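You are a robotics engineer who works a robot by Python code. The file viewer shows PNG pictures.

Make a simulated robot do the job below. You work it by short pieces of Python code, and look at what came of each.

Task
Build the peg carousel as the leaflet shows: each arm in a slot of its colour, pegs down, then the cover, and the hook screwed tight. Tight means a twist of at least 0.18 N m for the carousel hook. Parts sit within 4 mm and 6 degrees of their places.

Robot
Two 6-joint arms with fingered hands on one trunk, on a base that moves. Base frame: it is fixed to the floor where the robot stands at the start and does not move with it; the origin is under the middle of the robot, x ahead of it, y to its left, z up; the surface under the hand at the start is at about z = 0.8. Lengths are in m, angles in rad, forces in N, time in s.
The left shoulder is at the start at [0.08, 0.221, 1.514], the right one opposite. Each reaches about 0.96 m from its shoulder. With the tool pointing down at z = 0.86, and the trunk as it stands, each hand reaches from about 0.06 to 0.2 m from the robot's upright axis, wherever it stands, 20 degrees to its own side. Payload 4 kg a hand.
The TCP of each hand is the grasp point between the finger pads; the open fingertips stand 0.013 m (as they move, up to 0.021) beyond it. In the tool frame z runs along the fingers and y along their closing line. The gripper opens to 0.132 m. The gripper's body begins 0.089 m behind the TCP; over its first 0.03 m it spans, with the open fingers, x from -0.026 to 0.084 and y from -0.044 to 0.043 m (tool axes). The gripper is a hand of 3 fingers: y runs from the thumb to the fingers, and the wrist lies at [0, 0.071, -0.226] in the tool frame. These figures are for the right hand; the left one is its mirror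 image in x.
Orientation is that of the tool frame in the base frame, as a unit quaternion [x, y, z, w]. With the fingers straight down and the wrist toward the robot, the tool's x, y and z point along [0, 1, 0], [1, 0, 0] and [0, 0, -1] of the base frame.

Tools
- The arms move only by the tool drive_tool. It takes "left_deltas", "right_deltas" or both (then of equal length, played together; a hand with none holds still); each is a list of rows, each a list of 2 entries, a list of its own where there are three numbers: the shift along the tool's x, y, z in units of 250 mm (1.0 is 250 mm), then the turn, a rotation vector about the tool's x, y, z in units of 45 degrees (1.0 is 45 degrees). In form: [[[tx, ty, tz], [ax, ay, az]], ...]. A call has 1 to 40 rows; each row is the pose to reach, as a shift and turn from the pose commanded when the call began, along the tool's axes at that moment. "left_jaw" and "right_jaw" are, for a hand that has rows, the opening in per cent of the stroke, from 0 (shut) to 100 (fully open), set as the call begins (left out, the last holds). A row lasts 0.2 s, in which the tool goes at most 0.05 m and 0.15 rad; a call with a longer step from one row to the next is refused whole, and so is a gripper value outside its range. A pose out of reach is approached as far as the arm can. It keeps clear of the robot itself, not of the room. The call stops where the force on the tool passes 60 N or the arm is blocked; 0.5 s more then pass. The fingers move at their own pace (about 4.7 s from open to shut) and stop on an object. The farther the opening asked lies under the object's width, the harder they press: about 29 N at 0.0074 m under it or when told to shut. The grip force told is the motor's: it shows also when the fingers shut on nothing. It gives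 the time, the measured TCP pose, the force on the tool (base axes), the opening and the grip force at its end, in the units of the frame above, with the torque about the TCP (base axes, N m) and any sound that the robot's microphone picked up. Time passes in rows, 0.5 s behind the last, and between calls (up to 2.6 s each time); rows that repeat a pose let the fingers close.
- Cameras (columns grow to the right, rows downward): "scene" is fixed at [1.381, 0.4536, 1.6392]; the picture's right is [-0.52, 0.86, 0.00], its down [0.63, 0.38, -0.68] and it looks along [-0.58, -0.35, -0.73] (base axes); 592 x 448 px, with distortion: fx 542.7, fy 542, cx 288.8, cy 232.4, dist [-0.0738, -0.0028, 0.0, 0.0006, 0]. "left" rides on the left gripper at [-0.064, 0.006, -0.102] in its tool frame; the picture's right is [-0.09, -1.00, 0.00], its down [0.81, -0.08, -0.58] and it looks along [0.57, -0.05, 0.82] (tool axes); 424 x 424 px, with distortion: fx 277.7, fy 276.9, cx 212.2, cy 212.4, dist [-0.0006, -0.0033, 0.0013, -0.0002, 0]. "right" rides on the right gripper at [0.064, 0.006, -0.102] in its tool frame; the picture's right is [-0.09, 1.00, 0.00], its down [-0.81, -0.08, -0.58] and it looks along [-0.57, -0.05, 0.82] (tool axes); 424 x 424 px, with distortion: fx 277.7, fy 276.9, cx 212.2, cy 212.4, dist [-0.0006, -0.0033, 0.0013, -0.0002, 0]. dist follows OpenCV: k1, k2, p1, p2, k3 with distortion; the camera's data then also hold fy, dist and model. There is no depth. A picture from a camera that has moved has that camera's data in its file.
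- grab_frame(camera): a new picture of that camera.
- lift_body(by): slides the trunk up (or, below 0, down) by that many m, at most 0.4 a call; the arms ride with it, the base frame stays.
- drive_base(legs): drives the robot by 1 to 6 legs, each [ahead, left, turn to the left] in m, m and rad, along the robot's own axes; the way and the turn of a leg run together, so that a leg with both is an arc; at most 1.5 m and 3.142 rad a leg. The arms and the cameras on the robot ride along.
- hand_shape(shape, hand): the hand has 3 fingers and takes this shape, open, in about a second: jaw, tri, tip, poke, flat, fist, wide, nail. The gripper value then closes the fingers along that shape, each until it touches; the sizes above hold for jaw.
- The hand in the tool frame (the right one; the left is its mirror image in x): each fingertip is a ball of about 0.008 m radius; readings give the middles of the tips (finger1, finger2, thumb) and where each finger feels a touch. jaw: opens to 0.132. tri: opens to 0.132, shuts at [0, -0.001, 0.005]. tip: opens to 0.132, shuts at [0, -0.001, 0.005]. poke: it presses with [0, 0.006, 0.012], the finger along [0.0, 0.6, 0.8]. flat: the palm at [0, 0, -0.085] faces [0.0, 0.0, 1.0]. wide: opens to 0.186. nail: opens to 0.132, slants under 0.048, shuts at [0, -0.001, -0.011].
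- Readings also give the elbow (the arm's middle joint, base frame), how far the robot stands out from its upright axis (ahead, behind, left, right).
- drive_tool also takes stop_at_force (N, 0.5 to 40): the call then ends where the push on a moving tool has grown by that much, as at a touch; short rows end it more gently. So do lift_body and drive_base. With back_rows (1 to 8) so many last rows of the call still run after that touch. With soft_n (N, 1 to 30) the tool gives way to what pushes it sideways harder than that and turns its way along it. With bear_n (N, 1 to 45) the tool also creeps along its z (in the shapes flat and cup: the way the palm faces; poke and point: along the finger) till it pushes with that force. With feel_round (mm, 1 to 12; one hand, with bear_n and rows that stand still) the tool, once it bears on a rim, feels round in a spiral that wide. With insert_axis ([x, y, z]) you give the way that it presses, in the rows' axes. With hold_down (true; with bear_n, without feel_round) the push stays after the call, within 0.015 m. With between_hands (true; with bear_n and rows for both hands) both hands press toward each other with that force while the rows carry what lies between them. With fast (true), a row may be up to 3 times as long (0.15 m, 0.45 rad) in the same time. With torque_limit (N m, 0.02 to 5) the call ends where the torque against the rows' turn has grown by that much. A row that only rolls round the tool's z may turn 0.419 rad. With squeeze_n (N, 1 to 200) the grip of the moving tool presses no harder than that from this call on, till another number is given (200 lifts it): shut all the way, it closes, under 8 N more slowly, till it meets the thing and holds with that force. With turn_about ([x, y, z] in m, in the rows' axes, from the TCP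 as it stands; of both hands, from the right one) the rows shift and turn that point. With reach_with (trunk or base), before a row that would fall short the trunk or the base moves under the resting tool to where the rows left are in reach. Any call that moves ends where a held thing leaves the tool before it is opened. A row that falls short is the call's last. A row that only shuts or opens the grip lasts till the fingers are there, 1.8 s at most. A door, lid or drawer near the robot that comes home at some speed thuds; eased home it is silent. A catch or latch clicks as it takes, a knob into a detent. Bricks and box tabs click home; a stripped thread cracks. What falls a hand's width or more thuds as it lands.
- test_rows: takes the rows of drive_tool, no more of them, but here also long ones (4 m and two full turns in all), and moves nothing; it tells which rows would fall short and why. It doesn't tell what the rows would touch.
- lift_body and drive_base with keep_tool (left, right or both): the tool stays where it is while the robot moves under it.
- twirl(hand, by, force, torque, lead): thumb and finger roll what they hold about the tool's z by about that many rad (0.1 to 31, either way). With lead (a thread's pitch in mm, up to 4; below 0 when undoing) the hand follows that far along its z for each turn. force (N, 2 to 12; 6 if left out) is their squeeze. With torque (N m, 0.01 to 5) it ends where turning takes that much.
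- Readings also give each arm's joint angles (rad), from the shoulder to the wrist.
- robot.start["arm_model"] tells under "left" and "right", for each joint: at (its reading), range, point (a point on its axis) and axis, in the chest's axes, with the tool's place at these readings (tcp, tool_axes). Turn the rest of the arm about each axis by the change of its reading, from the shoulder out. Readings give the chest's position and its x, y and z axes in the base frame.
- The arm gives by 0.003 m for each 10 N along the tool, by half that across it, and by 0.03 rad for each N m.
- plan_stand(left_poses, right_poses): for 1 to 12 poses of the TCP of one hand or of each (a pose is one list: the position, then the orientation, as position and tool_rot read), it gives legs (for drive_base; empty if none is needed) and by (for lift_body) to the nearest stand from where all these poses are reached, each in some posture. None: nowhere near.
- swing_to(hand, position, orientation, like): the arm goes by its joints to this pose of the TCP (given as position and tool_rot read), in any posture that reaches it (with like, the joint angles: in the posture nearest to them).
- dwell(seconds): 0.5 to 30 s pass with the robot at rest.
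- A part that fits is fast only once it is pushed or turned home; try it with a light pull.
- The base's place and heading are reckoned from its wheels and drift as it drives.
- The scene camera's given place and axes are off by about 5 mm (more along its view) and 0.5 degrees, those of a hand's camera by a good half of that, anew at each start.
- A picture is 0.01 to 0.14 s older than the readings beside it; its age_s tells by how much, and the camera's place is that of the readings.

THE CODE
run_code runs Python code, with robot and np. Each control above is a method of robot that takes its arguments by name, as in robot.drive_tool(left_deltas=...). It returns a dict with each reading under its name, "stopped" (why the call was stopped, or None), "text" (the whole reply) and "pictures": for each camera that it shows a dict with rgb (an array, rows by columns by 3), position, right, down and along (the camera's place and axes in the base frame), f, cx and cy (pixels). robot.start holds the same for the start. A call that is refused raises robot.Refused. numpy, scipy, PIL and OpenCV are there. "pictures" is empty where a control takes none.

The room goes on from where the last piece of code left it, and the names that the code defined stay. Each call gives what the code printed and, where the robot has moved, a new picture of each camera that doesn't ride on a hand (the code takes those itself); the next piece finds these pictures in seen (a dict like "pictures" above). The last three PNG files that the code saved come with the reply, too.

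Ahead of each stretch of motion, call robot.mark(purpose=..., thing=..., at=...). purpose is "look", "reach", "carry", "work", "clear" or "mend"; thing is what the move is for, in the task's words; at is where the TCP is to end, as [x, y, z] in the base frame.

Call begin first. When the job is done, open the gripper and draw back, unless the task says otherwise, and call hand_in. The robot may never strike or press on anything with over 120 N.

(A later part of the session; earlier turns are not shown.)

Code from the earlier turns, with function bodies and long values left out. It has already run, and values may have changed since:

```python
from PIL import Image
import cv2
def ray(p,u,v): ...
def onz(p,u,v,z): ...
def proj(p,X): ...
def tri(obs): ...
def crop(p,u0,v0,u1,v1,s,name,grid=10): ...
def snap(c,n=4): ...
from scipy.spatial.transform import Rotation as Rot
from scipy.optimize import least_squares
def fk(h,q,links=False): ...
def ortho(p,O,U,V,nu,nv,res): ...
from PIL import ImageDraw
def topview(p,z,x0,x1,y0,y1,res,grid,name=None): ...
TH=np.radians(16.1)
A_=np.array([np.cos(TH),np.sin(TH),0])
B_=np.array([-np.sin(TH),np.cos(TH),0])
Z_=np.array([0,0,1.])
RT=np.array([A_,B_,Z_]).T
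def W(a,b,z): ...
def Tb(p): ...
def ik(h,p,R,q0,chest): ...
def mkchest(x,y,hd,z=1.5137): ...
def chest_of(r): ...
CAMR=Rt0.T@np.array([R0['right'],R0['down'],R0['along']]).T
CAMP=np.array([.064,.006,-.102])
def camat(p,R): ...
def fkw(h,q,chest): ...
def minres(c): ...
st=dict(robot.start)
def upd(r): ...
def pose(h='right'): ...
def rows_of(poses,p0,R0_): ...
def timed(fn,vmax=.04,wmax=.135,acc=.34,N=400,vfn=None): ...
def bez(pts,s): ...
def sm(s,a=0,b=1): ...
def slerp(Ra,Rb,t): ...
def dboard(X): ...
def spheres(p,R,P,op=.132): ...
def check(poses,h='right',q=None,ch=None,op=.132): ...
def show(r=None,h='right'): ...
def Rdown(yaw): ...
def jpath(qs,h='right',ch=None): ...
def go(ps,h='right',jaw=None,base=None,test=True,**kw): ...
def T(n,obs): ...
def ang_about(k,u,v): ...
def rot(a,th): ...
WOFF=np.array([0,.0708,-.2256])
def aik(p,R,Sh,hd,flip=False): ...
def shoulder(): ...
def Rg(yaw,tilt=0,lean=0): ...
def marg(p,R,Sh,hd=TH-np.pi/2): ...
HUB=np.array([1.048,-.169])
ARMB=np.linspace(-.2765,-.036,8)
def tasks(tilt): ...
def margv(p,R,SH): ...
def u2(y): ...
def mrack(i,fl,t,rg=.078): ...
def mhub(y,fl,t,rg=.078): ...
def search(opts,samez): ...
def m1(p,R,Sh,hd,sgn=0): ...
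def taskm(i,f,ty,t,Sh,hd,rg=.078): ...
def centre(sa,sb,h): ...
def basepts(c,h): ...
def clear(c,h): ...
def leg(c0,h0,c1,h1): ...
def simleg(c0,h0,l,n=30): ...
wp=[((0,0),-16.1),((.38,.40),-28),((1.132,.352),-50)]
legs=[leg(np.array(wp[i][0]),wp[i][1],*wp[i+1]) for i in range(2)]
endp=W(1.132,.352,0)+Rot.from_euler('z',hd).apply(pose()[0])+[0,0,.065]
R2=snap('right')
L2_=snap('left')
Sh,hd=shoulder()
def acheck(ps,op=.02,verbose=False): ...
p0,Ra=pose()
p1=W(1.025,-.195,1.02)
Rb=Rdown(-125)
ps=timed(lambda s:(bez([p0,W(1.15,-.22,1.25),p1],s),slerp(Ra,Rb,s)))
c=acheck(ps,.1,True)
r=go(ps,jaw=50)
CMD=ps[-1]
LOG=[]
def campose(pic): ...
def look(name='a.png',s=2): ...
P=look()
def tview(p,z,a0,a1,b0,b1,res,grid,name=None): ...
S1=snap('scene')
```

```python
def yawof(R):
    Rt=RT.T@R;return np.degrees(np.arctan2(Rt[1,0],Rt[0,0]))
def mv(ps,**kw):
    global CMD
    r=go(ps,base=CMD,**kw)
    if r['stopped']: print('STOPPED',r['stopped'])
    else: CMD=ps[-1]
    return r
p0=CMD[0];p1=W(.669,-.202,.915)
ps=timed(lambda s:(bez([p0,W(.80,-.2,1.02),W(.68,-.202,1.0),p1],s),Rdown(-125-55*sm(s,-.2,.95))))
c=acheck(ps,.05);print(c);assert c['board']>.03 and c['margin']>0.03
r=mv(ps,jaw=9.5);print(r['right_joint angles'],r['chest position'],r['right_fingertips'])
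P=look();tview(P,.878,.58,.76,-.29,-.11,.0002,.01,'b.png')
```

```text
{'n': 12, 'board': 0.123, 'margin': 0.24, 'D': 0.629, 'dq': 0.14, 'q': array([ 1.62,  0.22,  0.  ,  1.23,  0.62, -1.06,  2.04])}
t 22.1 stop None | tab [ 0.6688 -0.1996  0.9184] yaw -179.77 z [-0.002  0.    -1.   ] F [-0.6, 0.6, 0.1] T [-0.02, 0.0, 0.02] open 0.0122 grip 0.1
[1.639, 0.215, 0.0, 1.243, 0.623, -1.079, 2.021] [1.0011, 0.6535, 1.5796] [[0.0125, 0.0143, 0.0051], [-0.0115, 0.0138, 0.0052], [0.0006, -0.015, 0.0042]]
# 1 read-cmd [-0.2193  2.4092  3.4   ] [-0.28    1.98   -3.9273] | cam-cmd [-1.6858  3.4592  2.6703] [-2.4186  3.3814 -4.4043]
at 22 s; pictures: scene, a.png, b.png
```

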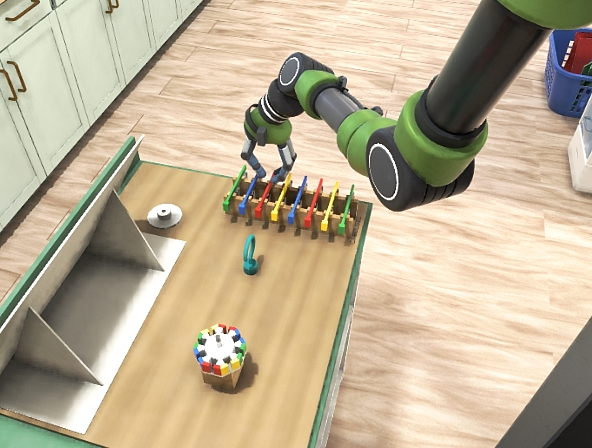

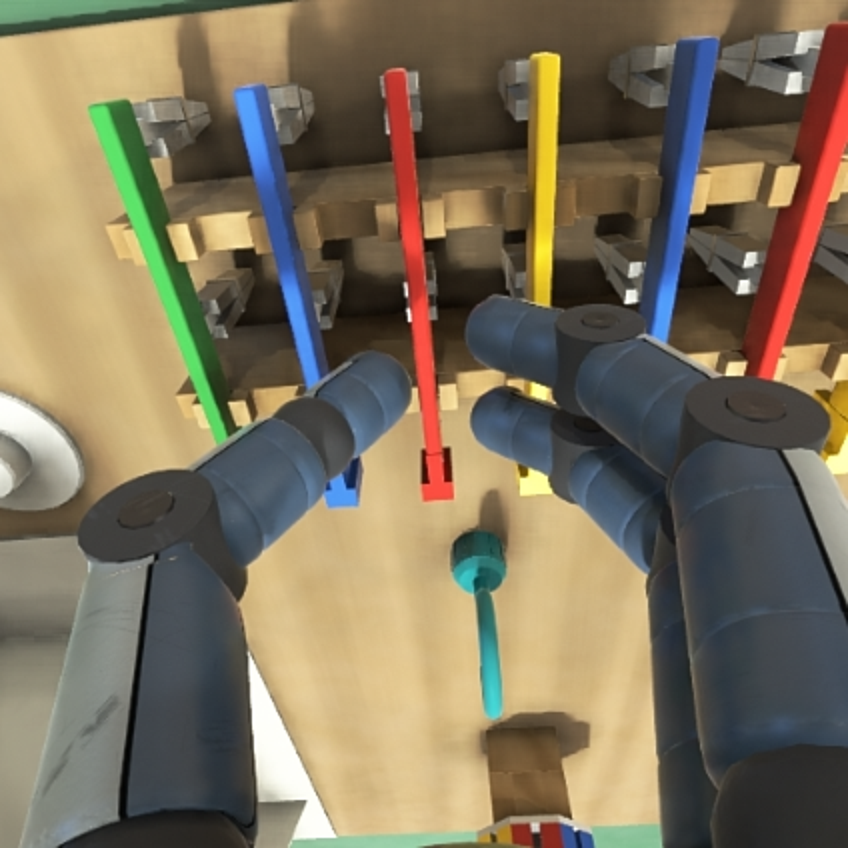

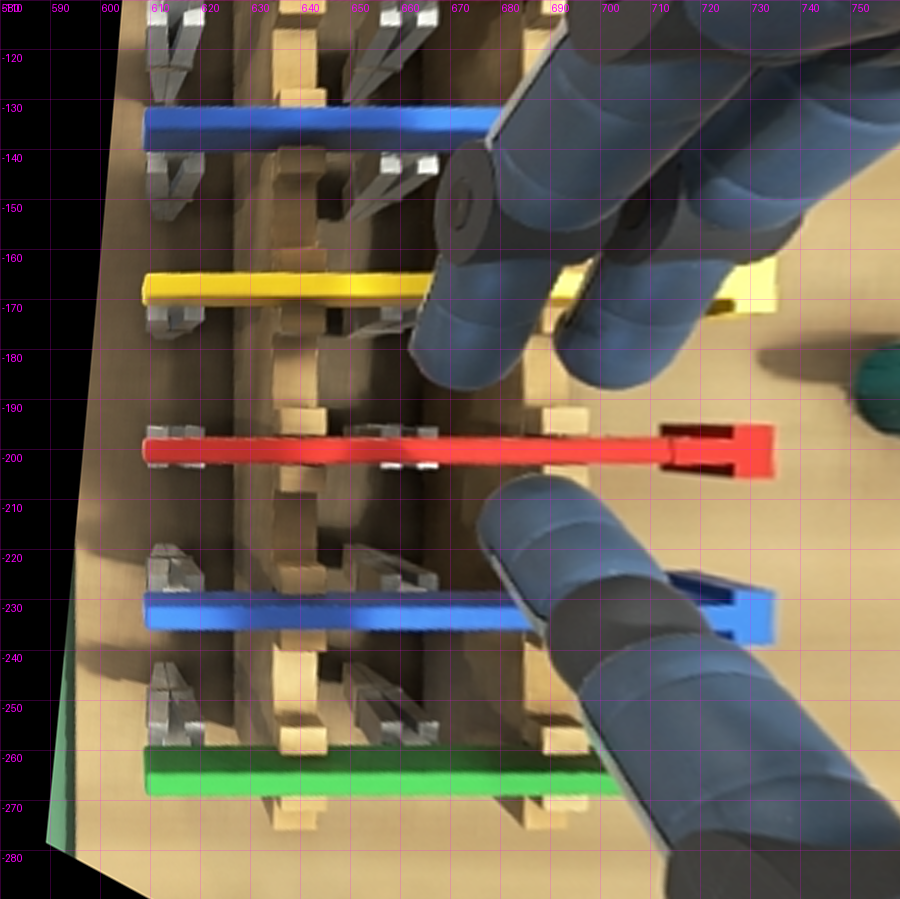

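```python
from scipy.ndimage import map_coordinates,gaussian_filter
def toolcam(pic,cr=None,cp=None):
    c=dict(pic);M=CAMR if cr is None else cr;c['position']=CAMP if cp is None else cp;c['right'],c['down'],c['along']=M.T;return c
def overlay(pic,lines,box,s,name,col=(0,255,255)):
    im=crop(pic,*box,s,name);d=ImageDraw.Draw(im)
    for L in lines:
        uv=proj(pic,L);d.line([((u-box[0]+.5)*s,(v-box[1]+.5)*s) for u,v in uv],fill=col)
    im.save(name)
def ballrim(c,cam,r=.008,n=48):
    d=np.array(c)-cam['position'];D=np.linalg.norm(d);d/=D;e1=np.cross(d,cam['down']);e1/=np.linalg.norm(e1);e2=np.cross(d,e1)
    t=np.linspace(0,2*np.pi,n+1);return np.array(c)-d*r*r/D+r*np.sqrt(1-r*r/D/D)*(np.outer(np.cos(t),e1)+np.outer(np.sin(t),e2))
tc=toolcam(P);overlay(tc,[ballrim(c,tc) for c in st['right_fingertips']],(150,130,290,260),8,'a.png')
tc=toolcam(LOG[0]);overlay(tc,[ballrim(c,tc) for c in LOG[0]['st']['right_fingertips']],(90,130,350,240),5,'b.png')
crop(P,30,0,424,140,4,'c.png',20)
```

```text
at 22 s; pictures: a.png, b.png, c.png
```

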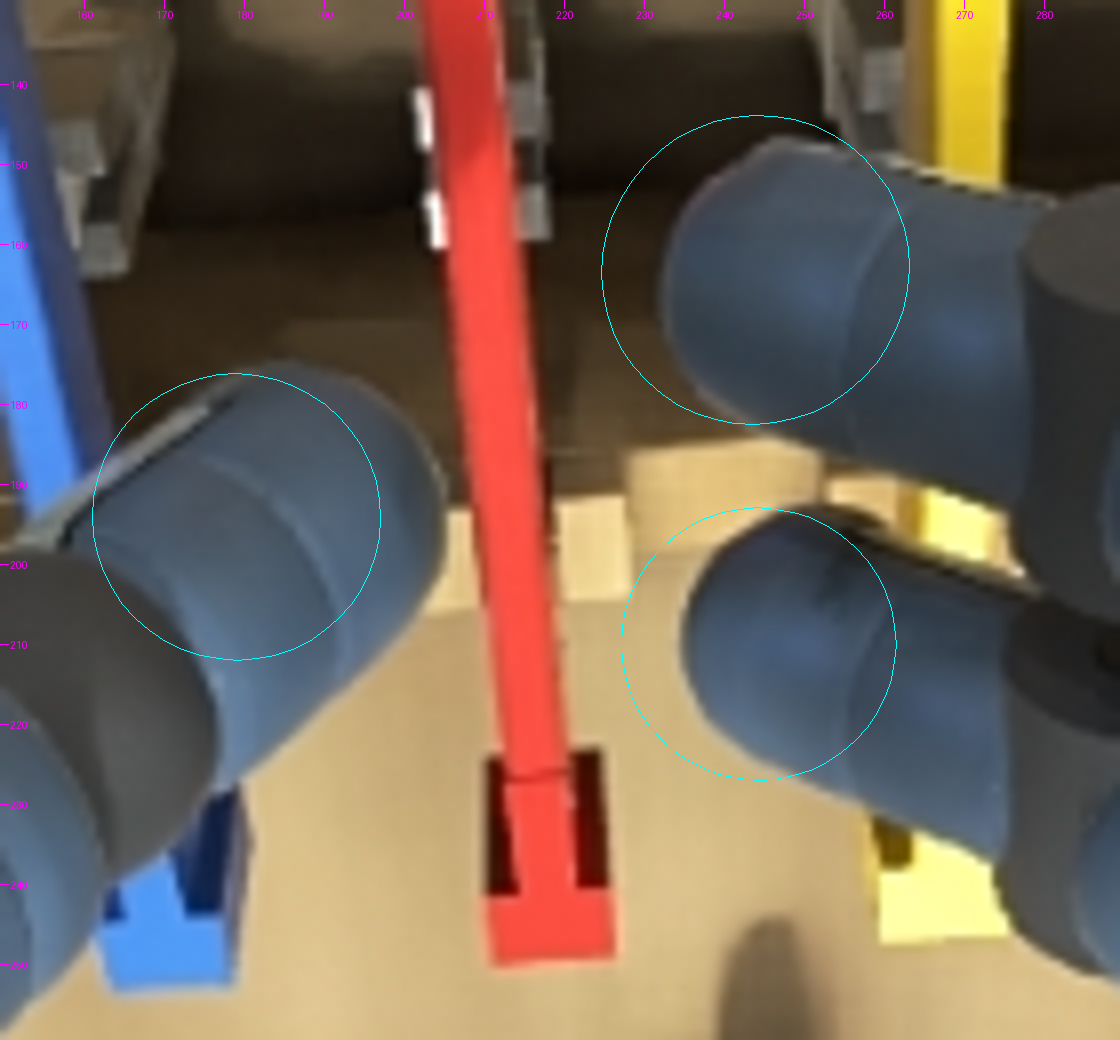

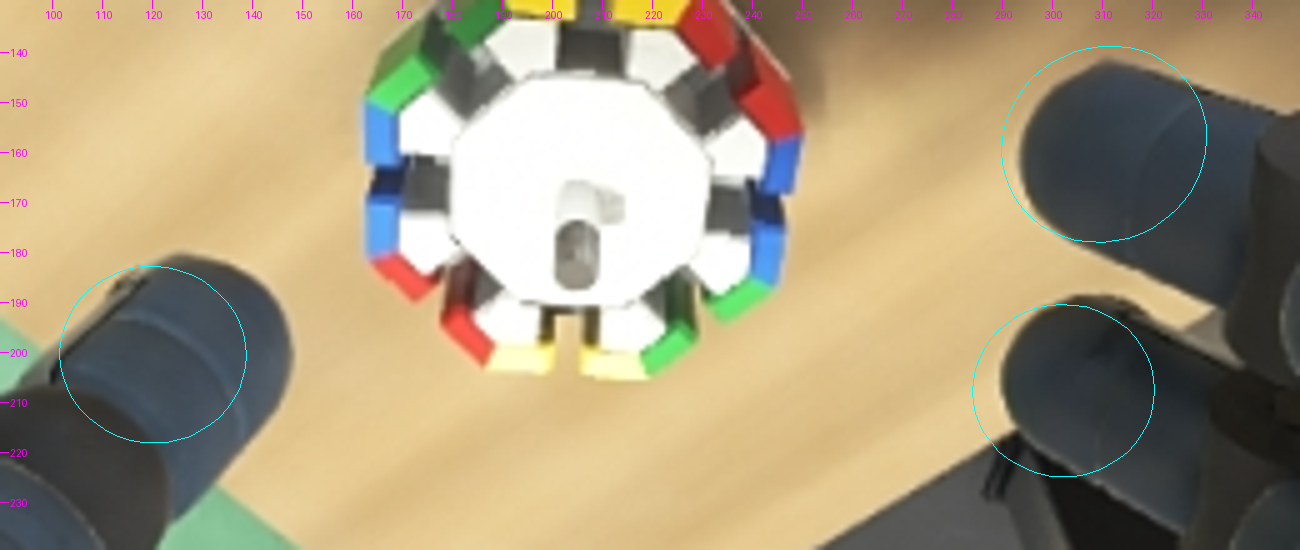

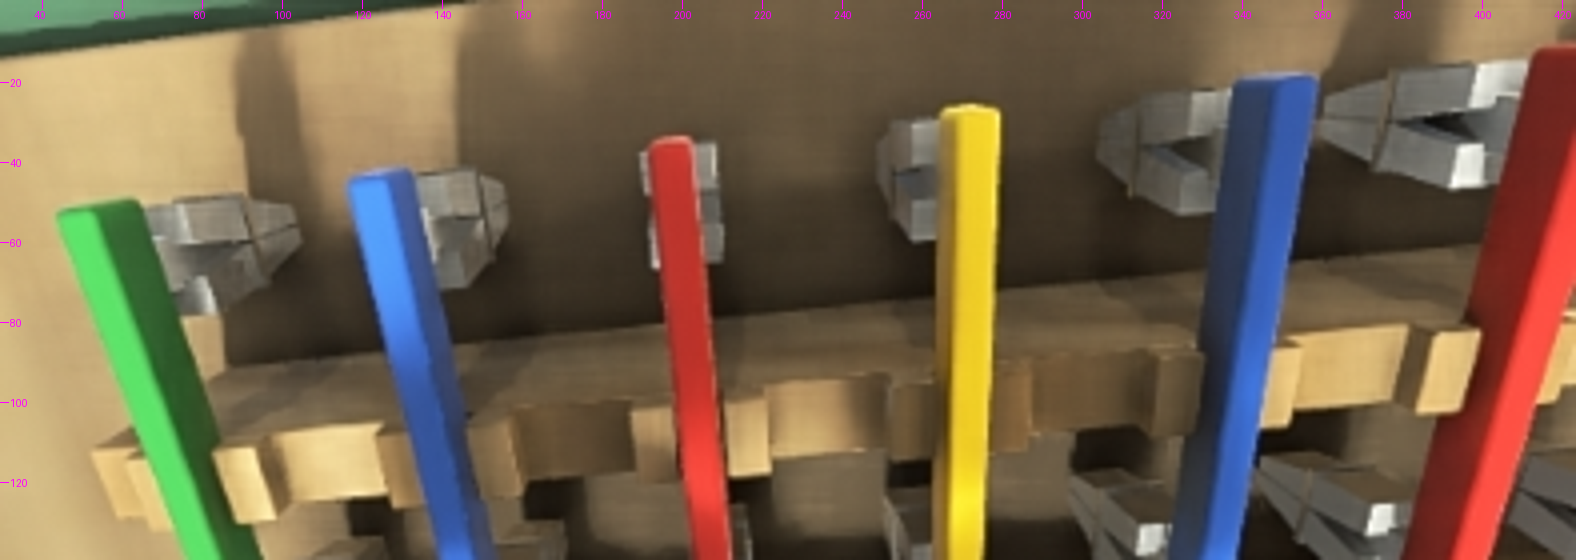

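```python
def lin(p1,R1=None,**kw):
    p0,Ra=CMD;R1=Ra if R1 is None else R1
    return timed(lambda s:(p0+(p1-p0)*s,slerp(Ra,R1,s)),N=40,**kw)
r=mv(lin(CMD[0]+W(.0055,-.0047,-.025),vmax=.015))
P=look();tview(P,.872,.58,.76,-.29,-.11,.0002,.01,'b.png')
```

```text
t 23.3 stop None | tab [ 0.6746 -0.2047  0.8934] yaw -179.77 z [ 0.     0.002 -1.   ] F [0.0, -0.4, 0.0] T [-0.03, -0.01, -0.03] open 0.0122 grip 0.0
# 2 read-cmd [0.091  1.9974 3.4   ] [-1.98   -0.28   -3.9273] | cam-cmd [-1.8982  1.3486  2.1275] [-2.6761  2.4612 -5.539 ]
at 23 s; pictures: scene, a.png, b.png
```

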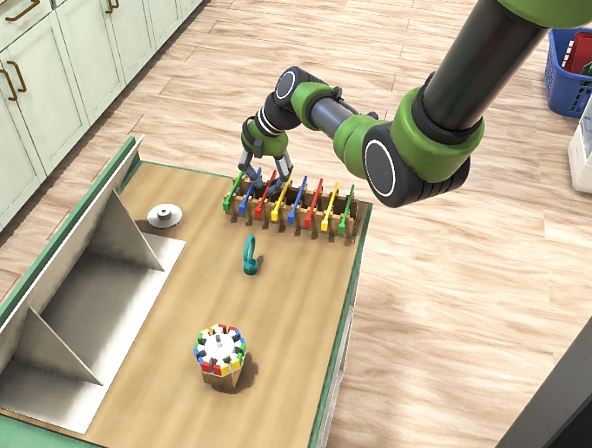

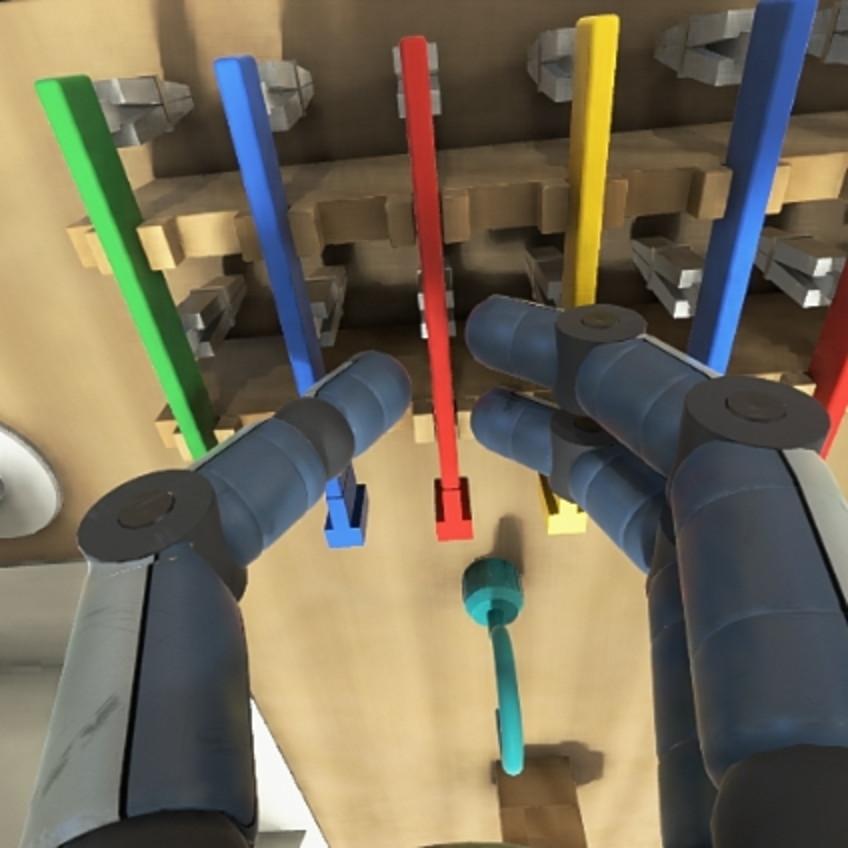

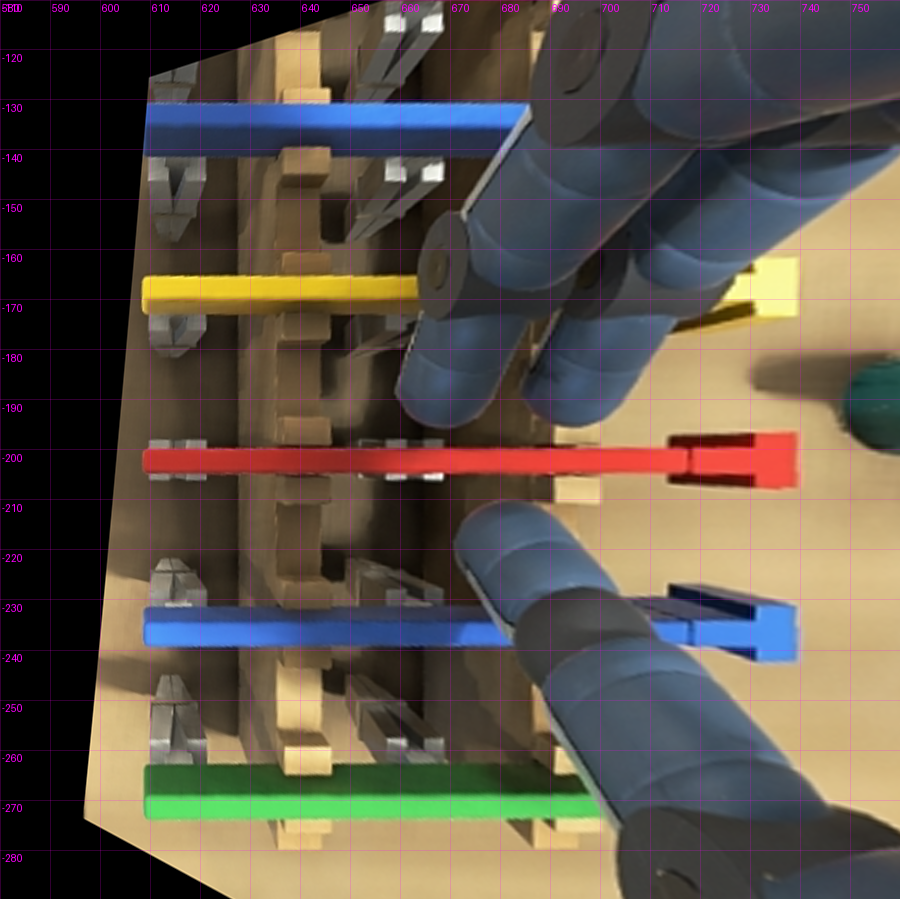

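```python
def edge_search(img,uv,nrm,half=4,step=.2,sig=.5,wt=1.0):
    "strongest colour edge along the normals; returns offsets and strengths"
    t=np.arange(-half,half+1e-6,step)
    X=uv[:,None,:]+t[None,:,None]*nrm[:,None,:]
    V=np.stack([map_coordinates(img[...,c],[X[...,1],X[...,0]],order=3,mode='nearest',prefilter=False) for c in range(3)],-1)
    g=np.linalg.norm(np.gradient(V,step,axis=1),axis=-1)
    k=np.argmax(g*np.exp(-.5*(t/(half*wt))**2),1);off=np.zeros(len(uv));stg=np.zeros(len(uv))
    for i,j in enumerate(k):
        while 0<j<len(t)-1 and max(g[i,j-1],g[i,j+1])>g[i,j]: j+=1 if g[i,j+1]>g[i,j-1] else -1
        if 0<j<len(t)-1:
            a,b,c=g[i,j-1:j+2];off[i]=t[j]+step*.5*(a-c)/(a-2*b+c-1e-9);stg[i]=b
    ins=(uv>2).all(1)&(uv[:,0]<img.shape[1]-3)&(uv[:,1]<img.shape[0]-3)
    return off,stg*ins
def he(x): return Rot.from_rotvec(x[3:6]).as_matrix()@Rot.from_matrix(CAMR).as_matrix(),CAMP+x[:3]
R2['st']={'right_fingertips':robot.start['right_fingertips']}
views=[R2,LOG[0],LOG[1]]
x=np.array([.002,-.0035,-.003,0,0,0,.008,.008])
for it in range(4):
    obs=[]
    for v in views:
        tc=toolcam(v,*he(x))
        for k,c in enumerate(v['st']['right_fingertips']):
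            uv=proj(tc,ballrim(c,tc,x[6+(k==2)],72))[:-1];cen=proj(tc,c)[0];n=uv-cen;n/=np.linalg.norm(n,axis=1)[:,None]
            sl={0:.0,1:.45,2:.6}[[id(w) for w in views].index(id(v))]
            d=cen-proj(tc,np.array(c)+.01*np.array([0,np.sign(c[1])*sl,-.8]))[0];d/=np.linalg.norm(d)
            sel=(n@d>.45)&(n[:,0]*np.sign(c[1])<-.2)
            off,sg=edge_search(v['rgb'].astype(float),uv[sel],n[sel],4 if it<2 else 2)
            for e,s_ in zip(uv[sel]+off[:,None]*n[sel],sg):
                if s_>10: obs.append((np.array(c),k,cv2.undistortPoints(np.array([[e]]),np.array([[277.7,0,212.2],[0,276.9,212.4],[0,0,1]]),np.array(v['dist']))[0,0]))
    def f(x):
        M,cp=he(x);out=[]
        for c,k,xy in obs:
            d=M@np.r_[xy,1];d/=np.linalg.norm(d);out.append((np.linalg.norm(np.cross(c-cp,d))-x[6+(k==2)])/.001)
        return np.r_[out,x[:3]/.003,x[3:6]/.005,(x[6:]-.008)/.0005]
    s=least_squares(f,x,loss='soft_l1');x=s.x;print(len(obs),x*1e3,np.std(s.fun[:-8]))
HE=x[:6].copy();FOBS=obs
tc=toolcam(R2,*he(x));overlay(tc,[ballrim(c,tc) for c in R2['st']['right_fingertips']],(10,110,424,260),3,'a.png')
tc=toolcam(LOG[2],*he(x));overlay(tc,[ballrim(c,tc) for c in st['right_fingertips']],(150,130,290,280),7,'b.png')
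```

```text
190 [ 2.1591 -3.3508 -2.9445 -3.0805 -0.8073  1.7913  7.8858  8.3889] 0.3907107135433241
190 [ 2.1519 -3.3615 -2.9642 -3.1832 -0.7546  1.6857  7.8769  8.3946] 0.3968348896315232
182 [ 2.0556 -3.4068 -3.0527 -3.4456 -0.8689  1.4955  7.7547  8.3048] 0.2701656974496505
182 [ 2.0602 -3.4094 -3.0683 -3.5033 -0.8989  1.4501  7.7438  8.3038] 0.27008533404390417
at 23 s; pictures: a.png, b.png
```

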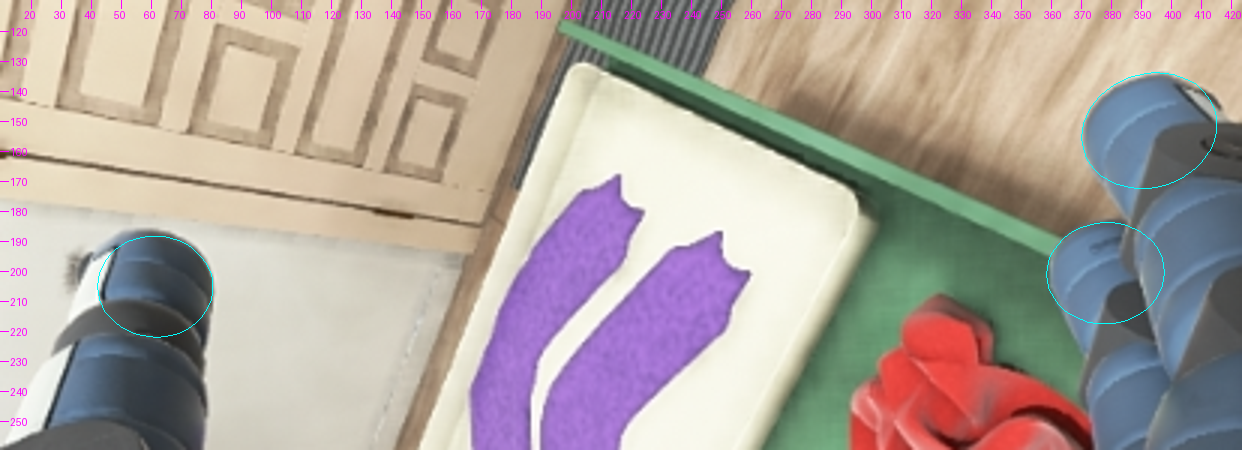

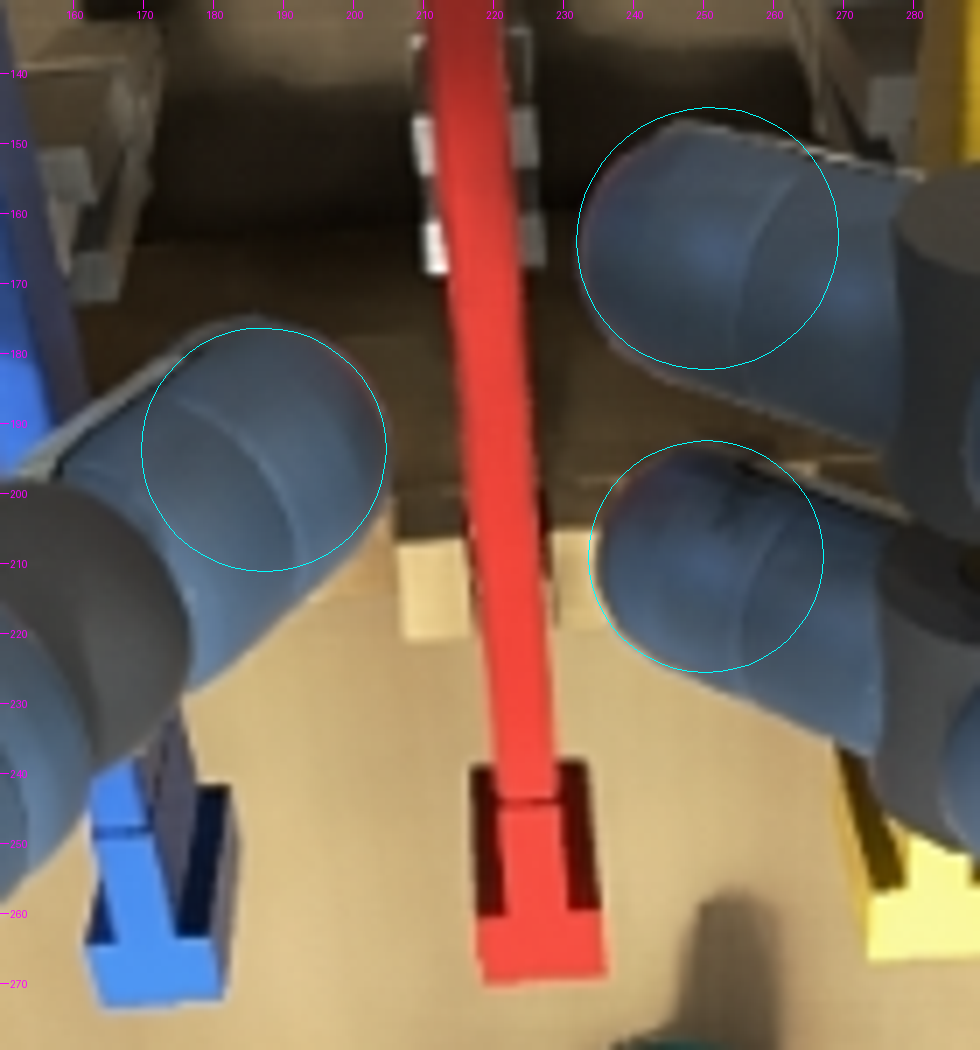

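```python
def fproj(cam,X):
    M,cp=cam;Xc=(np.atleast_2d(X)-cp)@M;x=Xc[:,0]/Xc[:,2];y=Xc[:,1]/Xc[:,2];r2=x*x+y*y;g=1-.0006*r2-.0033*r2*r2;p1=.0013;p2=-.0002
    return np.stack([(x*g+2*p1*x*y+p2*(r2+2*x*x))*277.7+212.2,(y*g+p1*(r2+2*y*y)+2*p2*x*y)*276.9+212.4],-1)
def wcam(tp,h=None):
    M,cp=he(HE if h is None else h);return tp[1]@M,tp[0]+tp[1]@cp
def aspic(pic,cam):
    c=dict(pic);c['position']=cam[1];c['right'],c['down'],c['along']=cam[0].T;return c
def segpts(segs,ds=.002,m=.0007):
    P=[];D=[]
    for a,b in segs:
        a=np.array(a,float);b=np.array(b,float);P.append((a,b))
    return np.array(P)
def fmask(pic,grow=4):
    "finger pixels: dull blue or grey, connected to the lower corners"
    ft=pic['st']['right_fingertips'];cam=he(HE);m=np.zeros((424,424),np.uint8)
    uv=fproj(cam,np.array(ft))
    for k,(r,e) in enumerate([(20,(330,195)),(18,(320,250)),(19,(90,265))]):
        sh=uv[k]-np.array([(250.5,163.6),(250,209),(187,194)][k])
        cv2.line(m,tuple(int(z) for z in uv[k]),tuple(int(z) for z in np.array(e)+sh*.6),1,2*(r+grow))
        if k==0: cv2.fillPoly(m,[np.array([uv[0],(275+sh[0],148),(330+sh[0],150),(424,185),(424,424),(305,424),(318,290),(275+sh[0],255),uv[1]],np.int32)],1)
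        if k==2: cv2.fillPoly(m,[np.array([uv[2],(135+sh[0],195),(30+sh[0],240),(0,300),(0,424),(140,424),(130,285),(180+sh[0],235)],np.int32)],1)
    return m>0
def efit(model,x0,prior,pics,masks,halves=(5,3,2,1.5),sig=.4,thr=8,dpx=3):
    "model(x)-> list per picture of (cam, segs[n,2,3], visfn or None)"
    x=np.array(x0,float);imgs=[p['rgb'].astype(float) for p in pics]
    for half in halves:
        O=[]
        for (cam,S,vis),img,mk in zip(model(x),imgs,masks):
            a=fproj(cam,S[:,0]);b=fproj(cam,S[:,1]);ln=np.linalg.norm(b-a,axis=1);I=[];Tt=[]
            for i,l in enumerate(ln):
                if l<3.2 or l>900: continue
                n=min(25,max(2,int((l-3)/dpx)+1));I+=[i]*n;Tt+=list(np.linspace(1.5/l,1-1.5/l,n))
            I=np.array(I);Tt=np.array(Tt)[:,None];X=S[I,0]*(1-Tt)+S[I,1]*Tt;uv=fproj(cam,X);d=((b-a)/ln[:,None])[I];n=np.stack([-d[:,1],d[:,0]],-1)
            off,sg=edge_search(img,uv,n,half);ok=sg>thr
            if mk is not None: ok&=~mk[np.clip(uv[:,1].round().astype(int),0,423),np.clip(uv[:,0].round().astype(int),0,423)]
            if vis is not None: ok&=vis(X)
            O.append((I[ok],Tt[ok],(uv+off[:,None]*n)[ok],n[ok]))
        def f(x):
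            return np.concatenate([((fproj(cam,S[I,0]*(1-Tt)+S[I,1]*Tt)-e)*n).sum(1)/sig for (cam,S,_),(I,Tt,e,n) in zip(model(x),O)]+[prior(x)])
        s=least_squares(f,x,loss='soft_l1' if half>2 else 'cauchy',x_scale=1e-3,max_nfev=25);x=s.x
    N=sum(len(o[0]) for o in O)
    try: sd=np.sqrt(np.diag(np.linalg.inv(s.jac.T@s.jac)))
    except Exception: sd=None
    print('fit pts',[len(o[0]) for o in O],'med px',round(np.median(np.abs(s.fun[:N]))*sig,3));return x,sd,O
def hit_boxes(o,X,boxes):
    d=X-o;hid=np.zeros(len(X),bool)
    for lo,hi in boxes:
        with np.errstate(divide='ignore',invalid='ignore'):
            t1=(np.array(lo)-o)/d;t2=(np.array(hi)-o)/d
        tn=np.minimum(t1,t2).max(1);tf=np.minimum(np.maximum(t1,t2).min(1),1)
        hid|=(tf-tn)>.003
    return hid
def armboxes(D):
    L,hl,hw,hh,nl,w,dz,bh=D
    return [((-hl,-hw/2,-hh),(0,hw/2,0)),((-nl,-w/2,-hh),(-hl,w/2,0)),((-L,-w/2,-dz-bh),(-nl,w/2,-dz))]
def armsegs(D,cy=0,cx=-1):
    L,hl,hw,hh,nl,w,dz,bh=D;S=[[(0,-hw/2,0),(0,hw/2,0)],[(-L,-w/2,-dz),(-L,w/2,-dz)]]
    for s in (-1,1):
        S+=[[(0,s*hw/2,0),(-hl,s*hw/2,0)],[(-hl,s*hw/2,0),(-hl,s*w/2,0)],[(-hl,s*w/2,0),(-nl,s*w/2,0)],[(-nl,s*w/2,-dz),(-L,s*w/2,-dz)],[(-hl,s*hw/2,-hh),(-hl,s*w/2,-hh)],[(-hl,s*hw/2,0),(-hl,s*hw/2,-hh)]]
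        if cy*s>0: S+=[[(-nl,s*w/2,-dz-bh),(-L,s*w/2,-dz-bh)]]
    return np.array(S)
def RzT(y): return RT@rot(Z_,y)
D0=np.array([.13,.0085,.011,.016,.021,.005,.0005,.011])
def model(x):
    out=[]
    for j,v in enumerate([LOG[1],LOG[2]]):
        p,R=v['cmd']
        if j==0: R=R@Rot.from_rotvec(x[-3:]).as_matrix()
        cam=wcam((p,R));SS=[];fr=[]
        for i in range(5):
            Rr=RT@Rot.from_rotvec([x[9],x[10],x[11+3*i+2]]).as_matrix();o=W(x[11+3*i],x[12+3*i],x[8]+x[9]*(x[12+3*i]+.2));fr.append((o,Rr))
            SS.append(o+armsegs(x[:8],2-i)@Rr.T)
        vis=lambda X,cam=cam,fr=fr:~np.any([hit_boxes((cam[1]-o)@Rr,(X-o)@Rr,armboxes(x[:8])) for o,Rr in fr],0)
        out.append((cam,np.concatenate(SS),vis))
    return out
x0=np.r_[D0,.874,0,0,np.ravel([[.7388,-.207+.0342*(i-2),0] for i in range(5)]),0,0,0]
x,sd,O=efit(model,x0,lambda x:(x-x0)/.01,[LOG[1],LOG[2]],[fmask(LOG[1]),fmask(LOG[2])])
print(x[:8]*1e3,sd[:8]*1e3);print(x[8:11]*1e3,sd[8:11]*1e3);print(x[11:26].reshape(5,3)*1e3,x[-3:]*1e3);print('CMD',Tb(CMD[0]))
def showfit(pic,cam,S,o,box,s,name):
    overlay(aspic(pic,cam),S,box,s,name);im=Image.open(name);d=ImageDraw.Draw(im)
    if o is not None:
        for u,v in o[2]:
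            a,b=(u-box[0]+.5)*s,(v-box[1]+.5)*s;d.ellipse([a-1.5,b-1.5,a+1.5,b+1.5],fill=(0,0,0))
    im.save(name)
cam,S,_=model(x)[1];showfit(LOG[2],cam,S,O[1],(0,0,424,290),3,'a.png')
XR=x.copy();DIM=x[:8].copy()
```

```text
fit pts [301, 325] med px 0.193
[129.0524   8.1142  10.9875  20.5899  20.9194   4.8434   0.0133  12.3956] [0.9863 0.1982 0.1161 0.27   9.9783 0.0368 0.3978 0.1056]
[874.9976   1.5764 -24.3748] [ 0.9607  2.3329 11.3464]
[[ 737.221  -275.067     7.1904]
 [ 737.3337 -241.082     0.9879]
 [ 737.3951 -206.9992   -6.7927]
 [ 737.5932 -172.937   -12.2473]
 [ 738.2959 -138.9415  -19.4959]] [-6.3983  5.3272  0.8071]
CMD [ 0.6745 -0.2067  0.89  ]
at 23 s; pictures: a.png
```

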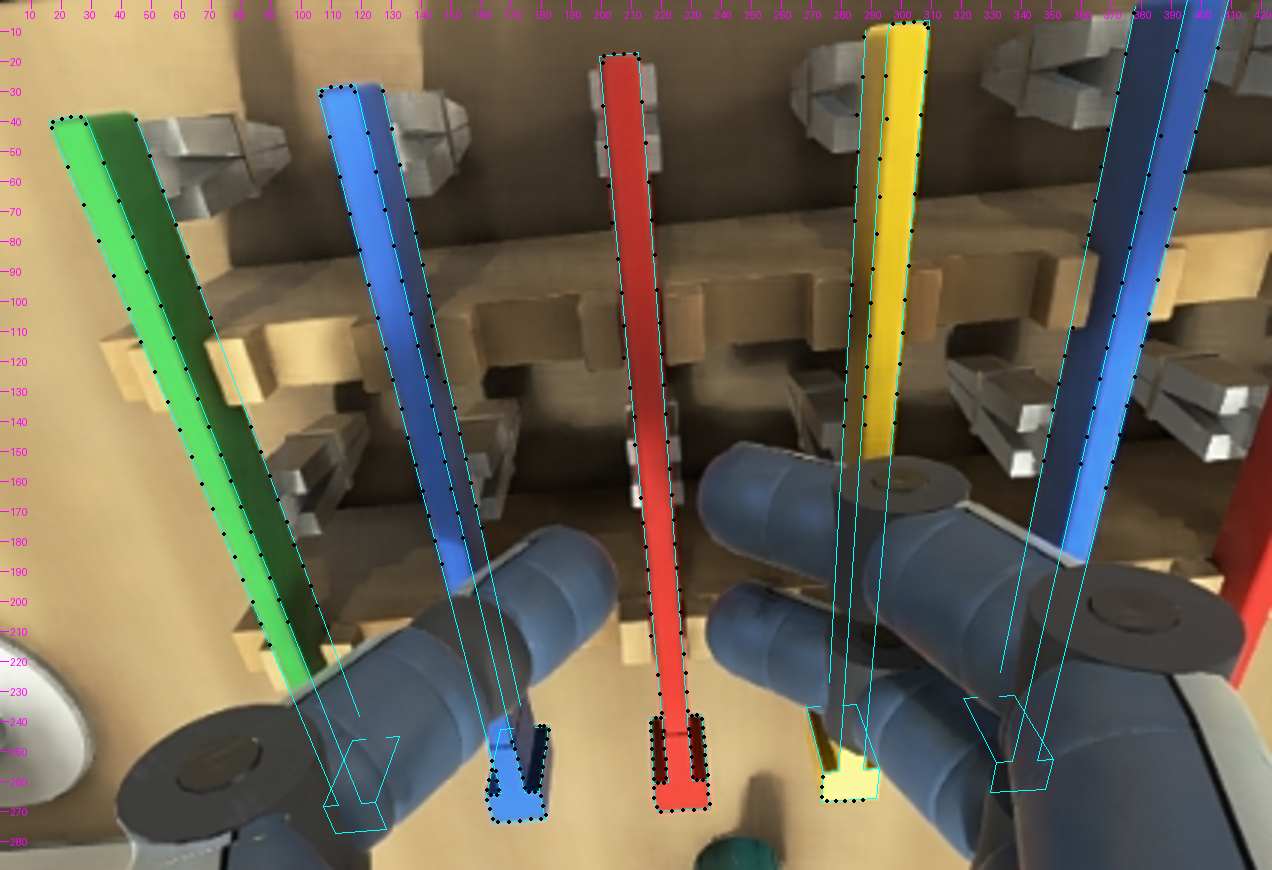

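```python
def prior(x):
    Y=x[13:26:3];return np.r_[(x-x0)/.01,(Y-Y.mean())/.0002]
x,sd,O=efit(model,x0,prior,[LOG[1],LOG[2]],[fmask(LOG[1]),fmask(LOG[2])])
print(x[:8]*1e3,sd[:8]*1e3);print(x[8:11]*1e3,sd[8:11]*1e3);print(x[11:26].reshape(5,3)*1e3,x[-3:]*1e3);print('CMD',Tb(CMD[0]))
XR=x.copy();DIM=x[:8].copy()
cam,S,_=model(x)[1];showfit(LOG[2],cam,S,O[1],(150,225,300,280),8,'a.png')
pc=aspic(LOG[2],cam)
for z in [.866,.869]: print(z,[Tb(onz(pc,*uv,z))[:2] for uv in [(211,207),(212,220.5),(227,107),(228,121)]])
Image.fromarray(ortho(pc,W(.60,x[24]-.0025,.885),A_,-Z_,900,700,.0001)).save('b.png')
```

```text
fit pts [294, 331] med px 0.204
[131.1304   8.4218  11.14    20.2712  21.1557   4.8197   0.0739  12.3671] [0.4374 0.1506 0.093  0.2226 9.9834 0.0348 0.2973 0.1024]
[873.0009   1.311    0.9747] [0.4118 2.2153 1.6948]
[[ 739.3746 -276.1619   -6.628 ]
 [ 739.4439 -241.7027   -6.6069]
 [ 739.5289 -207.0102   -6.6694]
 [ 739.7274 -172.4902   -6.6207]
 [ 740.4401 -137.9108   -6.6394]] [-6.6639  2.7571  0.3097]
CMD [ 0.6745 -0.2067  0.89  ]
0.866 [array([ 0.6957, -0.2129]), array([ 0.7052, -0.2133]), array([ 0.6422, -0.2004]), array([ 0.6485, -0.2003])]
0.869 [array([ 0.6936, -0.2127]), array([ 0.7029, -0.2131]), array([ 0.6414, -0.2005]), array([ 0.6475, -0.2004])]
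at 23 s; pictures: a.png, b.png
```

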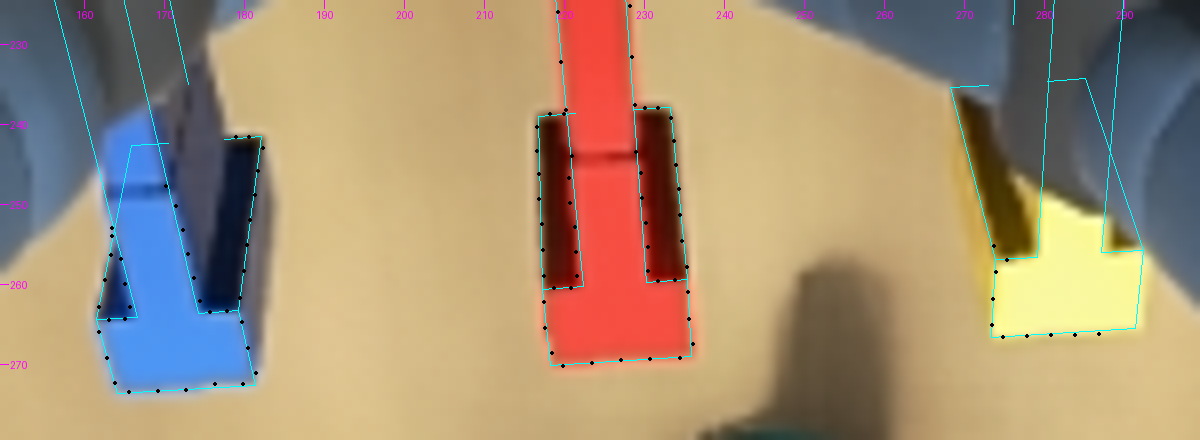

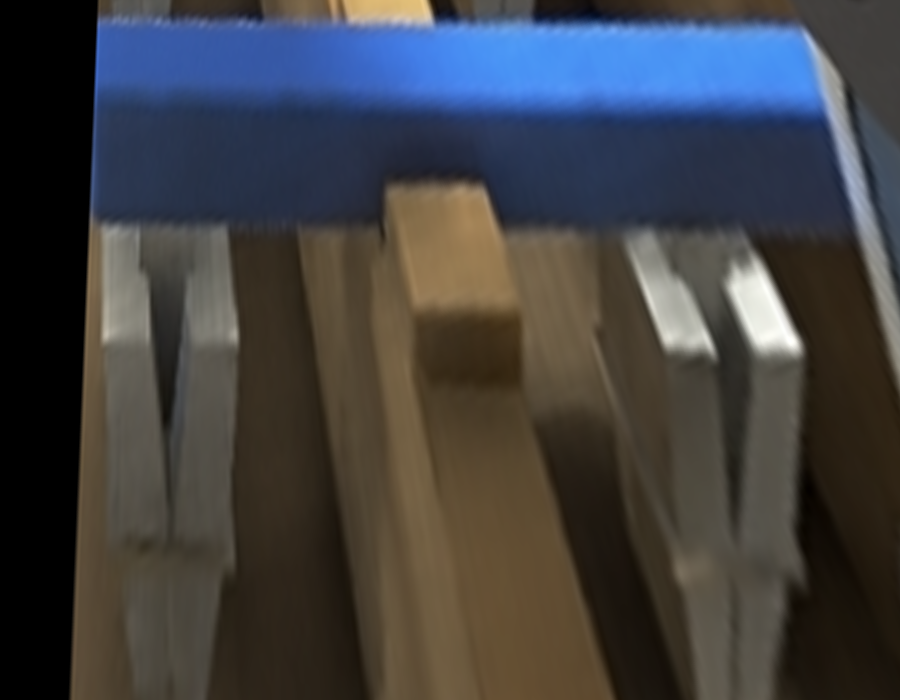

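```python
DIM=np.array([.130,.0083,.011,.020,.021,.0049,0,.0122])
r=mv(lin(W(.672,-.2065,.8733),Rdown(-180.38),vmax=.01),stop_at_force=5)
print(r['text'])
if not r['stopped']:
    r=mv([CMD],jaw=0,squeeze_n=20);print(r['text'])
P=look()
```

```text
t 24.5 stop None | tab [ 0.6707 -0.205   0.8775] yaw 179.64 z [ 0.     0.002 -1.   ] F [0.5, -0.3, 1.2] T [0.0, 0.03, 0.03] open 0.0122 grip 0.2
clock: 24.5
left_position: [1.7293, 0.4468, 1.0511]
left_tool_rot: [0.851, 0.464, 0.119, 0.216]
left_force: [0.7, -0.7, 0.1]
left_torque: [0.01, 0.01, 0.01]
left_opening: 0.1318
left_grip_force: 0.1
left_shape: jaw
left_fingertips: [[-0.0116, 0.074, 0.0047], [0.0121, 0.073, 0.0048], [-0.0003, -0.0747, 0.0037]]
left_joint angles: [0.0, 0.646, 0.0, 0.984, 0.0, -1.829, 0.0]
left_elbow: [1.4031, 0.6602, 1.3033]
right_position: [0.7013, -0.011, 0.8775]
right_tool_rot: [-0.137, 0.991, 0.001, 0.0]
right_force: [0.5, -0.3, 1.2]
right_torque: [0.0, 0.03, 0.03]
right_opening: 0.0122
right_grip_force: 0.2
right_shape: jaw
right_fingertips: [[0.0125, 0.0143, 0.0051], [-0.0115, 0.0138, 0.0052], [0.0006, -0.015, 0.0042]]
right_touch: [[0.0119, 0.0332, -0.0006], -, -]
right_joint angles: [1.623, 0.258, 0.0, 1.056, 0.667, -0.953, 1.944]
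right_elbow: [0.8684, 0.3176, 1.2252]
right joints allow a turn about the tool's z of: [0.698, -1.222]
trunk travel left (down, up): [-0.832, 0.008]
robot x, y, heading: [0.9975, 0.6561, -0.569]
stands out: [0.807, 0.29, 0.291, 0.791]
chest position: [1.0011, 0.6534, 1.5796]
chest axes: [[0.8409, -0.5413, -0.002], [0.5413, 0.8409, 0.0012], [0.0011, -0.0021, 1.0]]
t 25.8 stop None | tab [ 0.6706 -0.205   0.8771] yaw 179.64 z [ 0.     0.002 -1.   ] F [0.2, -0.9, 0.0] T [-0.01, -0.01, 0.0] open 0.0018 grip 19.9
clock: 25.8
left_position: [1.7292, 0.4467, 1.0511]
left_tool_rot: [0.851, 0.464, 0.119, 0.216]
left_force: [0.2, 0.0, 0.6]
left_mean force: [0.21, 0.08, -0.21]
left_torque: [0.02, -0.03, -0.02]
left_opening: 0.1318
left_grip_force: 0.2
left_shape: jaw
left_fingertips: [[-0.0116, 0.074, 0.0047], [0.0121, 0.073, 0.0048], [-0.0003, -0.0747, 0.0037]]
left_joint angles: [0.0, 0.646, 0.0, 0.984, 0.0, -1.829, 0.0]
left_elbow: [1.4031, 0.6602, 1.3033]
right_position: [0.7012, -0.011, 0.8771]
right_tool_rot: [-0.137, 0.991, 0.001, 0.0]
right_force: [0.2, -0.9, 0.0]
right_mean force: [0.27, -0.01, 0.19]
right_torque: [-0.01, -0.01, 0.0]
right_opening: 0.0018
right_grip_force: 19.9
right_shape: jaw
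right_fingertips: [[0.0116, 0.0081, 0.0047], [-0.0131, 0.0095, 0.0049], [-0.0001, -0.0079, 0.0028]]
right_touch: [[0.0113, 0.0027, 0.0038], [-0.0125, 0.0028, 0.0057], [-0.0005, -0.0019, 0.0047]]
right_joint angles: [1.623, 0.258, 0.0, 1.056, 0.667, -0.951, 1.944]
right_elbow: [0.8684, 0.3176, 1.2252]
right joints allow a turn about the tool's z of: [0.698, -1.222]
trunk travel left (down, up): [-0.832, 0.008]
robot x, y, heading: [0.9975, 0.6561, -0.569]
stands out: [0.807, 0.29, 0.291, 0.791]
chest position: [1.001, 0.6533, 1.5795]
chest axes: [[0.8408, -0.5413, -0.002], [0.5413, 0.8408, 0.0012], [0.0011, -0.0021, 1.0]]
# 3 read-cmd [-1.3521  1.4784  3.8   ] [-1.9804 -0.2734 -0.3812] | cam-cmd [-1.8001  0.6221  2.1212] [-3.3032  4.0724 -2.8045]
at 26 s; pictures: scene, a.png
```

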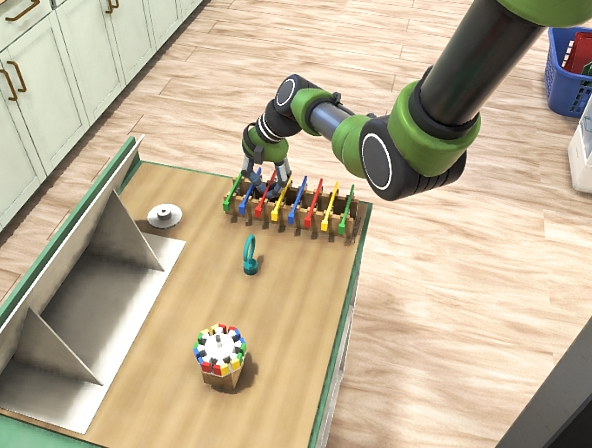

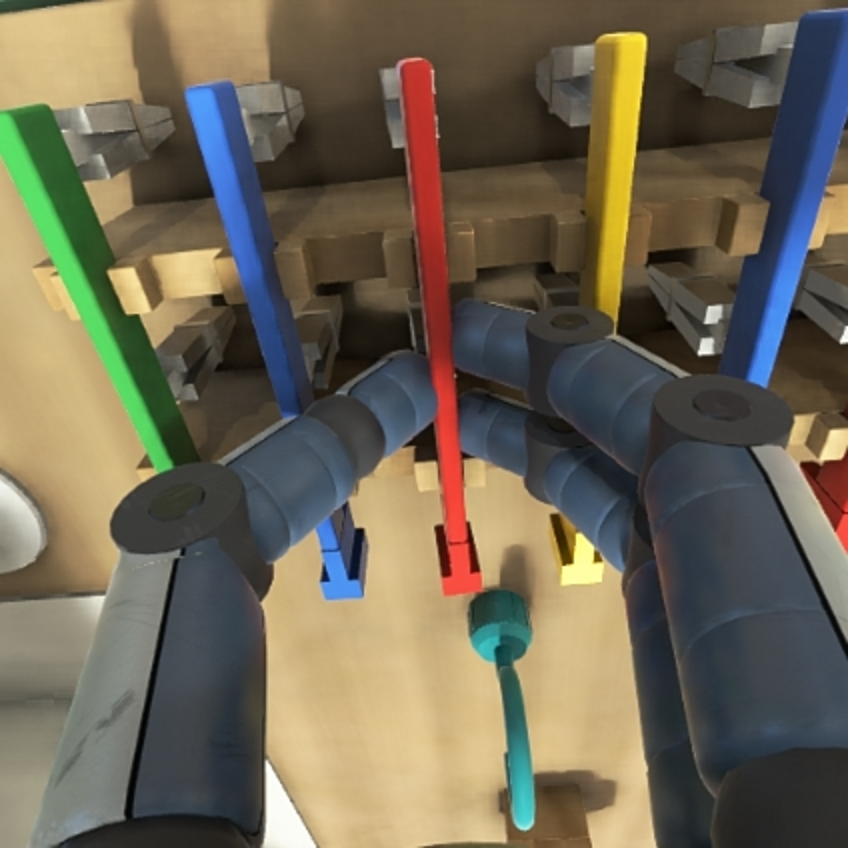

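```python
def armsegs2(D):
    L,hl,hw,hh,nl,w,dz,bh=D;S=list(armsegs(D))
    for s in (-1,1):
        S+=[[(-nl,s*w/2,-bh),(-L,s*w/2,-bh)],[(0,s*hw/2,0),(0,s*hw/2,-hh)],[(0,s*hw/2,-hh),(-hl,s*hw/2,-hh)]]
    S+=[[(0,-hw/2,-hh),(0,hw/2,-hh)]]
    return np.array(S)
def inhand(x,flip):
    R0=np.diag([-1.,1,-1]) if flip else np.diag([1.,-1,-1])
    R=R0@Rot.from_rotvec(x[3:6]).as_matrix();return x[:3]+R@[.066,0,0],R
def fit_inhand(pic,flip,x0=None,halves=(6,4,2,1.5),name='a.png'):
    x0=np.zeros(6) if x0 is None else x0;cam=he(HE);S0_=armsegs2(DIM)
    def model(x):
        o,R=inhand(x,flip);return [(cam,o+S0_@R.T,lambda X:~hit_boxes((cam[1]-o)@R,(X-o)@R,armboxes(DIM)))]
    x,sd,O=efit(model,x0,lambda x:(x-x0)/np.array([.005]*3+[.1]*3),[pic],[None],halves)
    print('in hand',x*1e3,'sd',sd*1e3)
    if name:
        S=model(x)[0][1];uv=fproj(cam,inhand(x,flip)[0])[0].astype(int)
        showfit(pic,cam,S,O[0],(180,0,260,424),3,'t1.png');showfit(pic,cam,S,O[0],(uv[0]-35,max(0,uv[1]-60),uv[0]+35,max(0,uv[1]-60)+100),12,'t2.png')
        im=Image.new('RGB',(240+840,1272));im.paste(Image.open('t1.png'),(0,0));im.paste(Image.open('t2.png'),(240,0));im.save(name)
        import os;os.remove('t1.png');os.remove('t2.png')
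    return x
IH=fit_inhand(P,True,np.array([0,0,-.003,0,.05,0]))
IH=fit_inhand(P,True,IH)
```

```text
fit pts [116] med px 0.188
in hand [ -0.5737   0.9402  -4.1973 -86.5528  27.2973   0.5304] sd [ 0.0992  0.041   0.8066  4.8248 11.1641  0.6686]
fit pts [117] med px 0.192
in hand [ -0.5696   0.9391  -4.2489 -86.3656  28.0042   0.5647] sd [ 0.0993  0.041   0.8077  4.8079 11.1591  0.6671]
at 26 s; pictures: a.png
```

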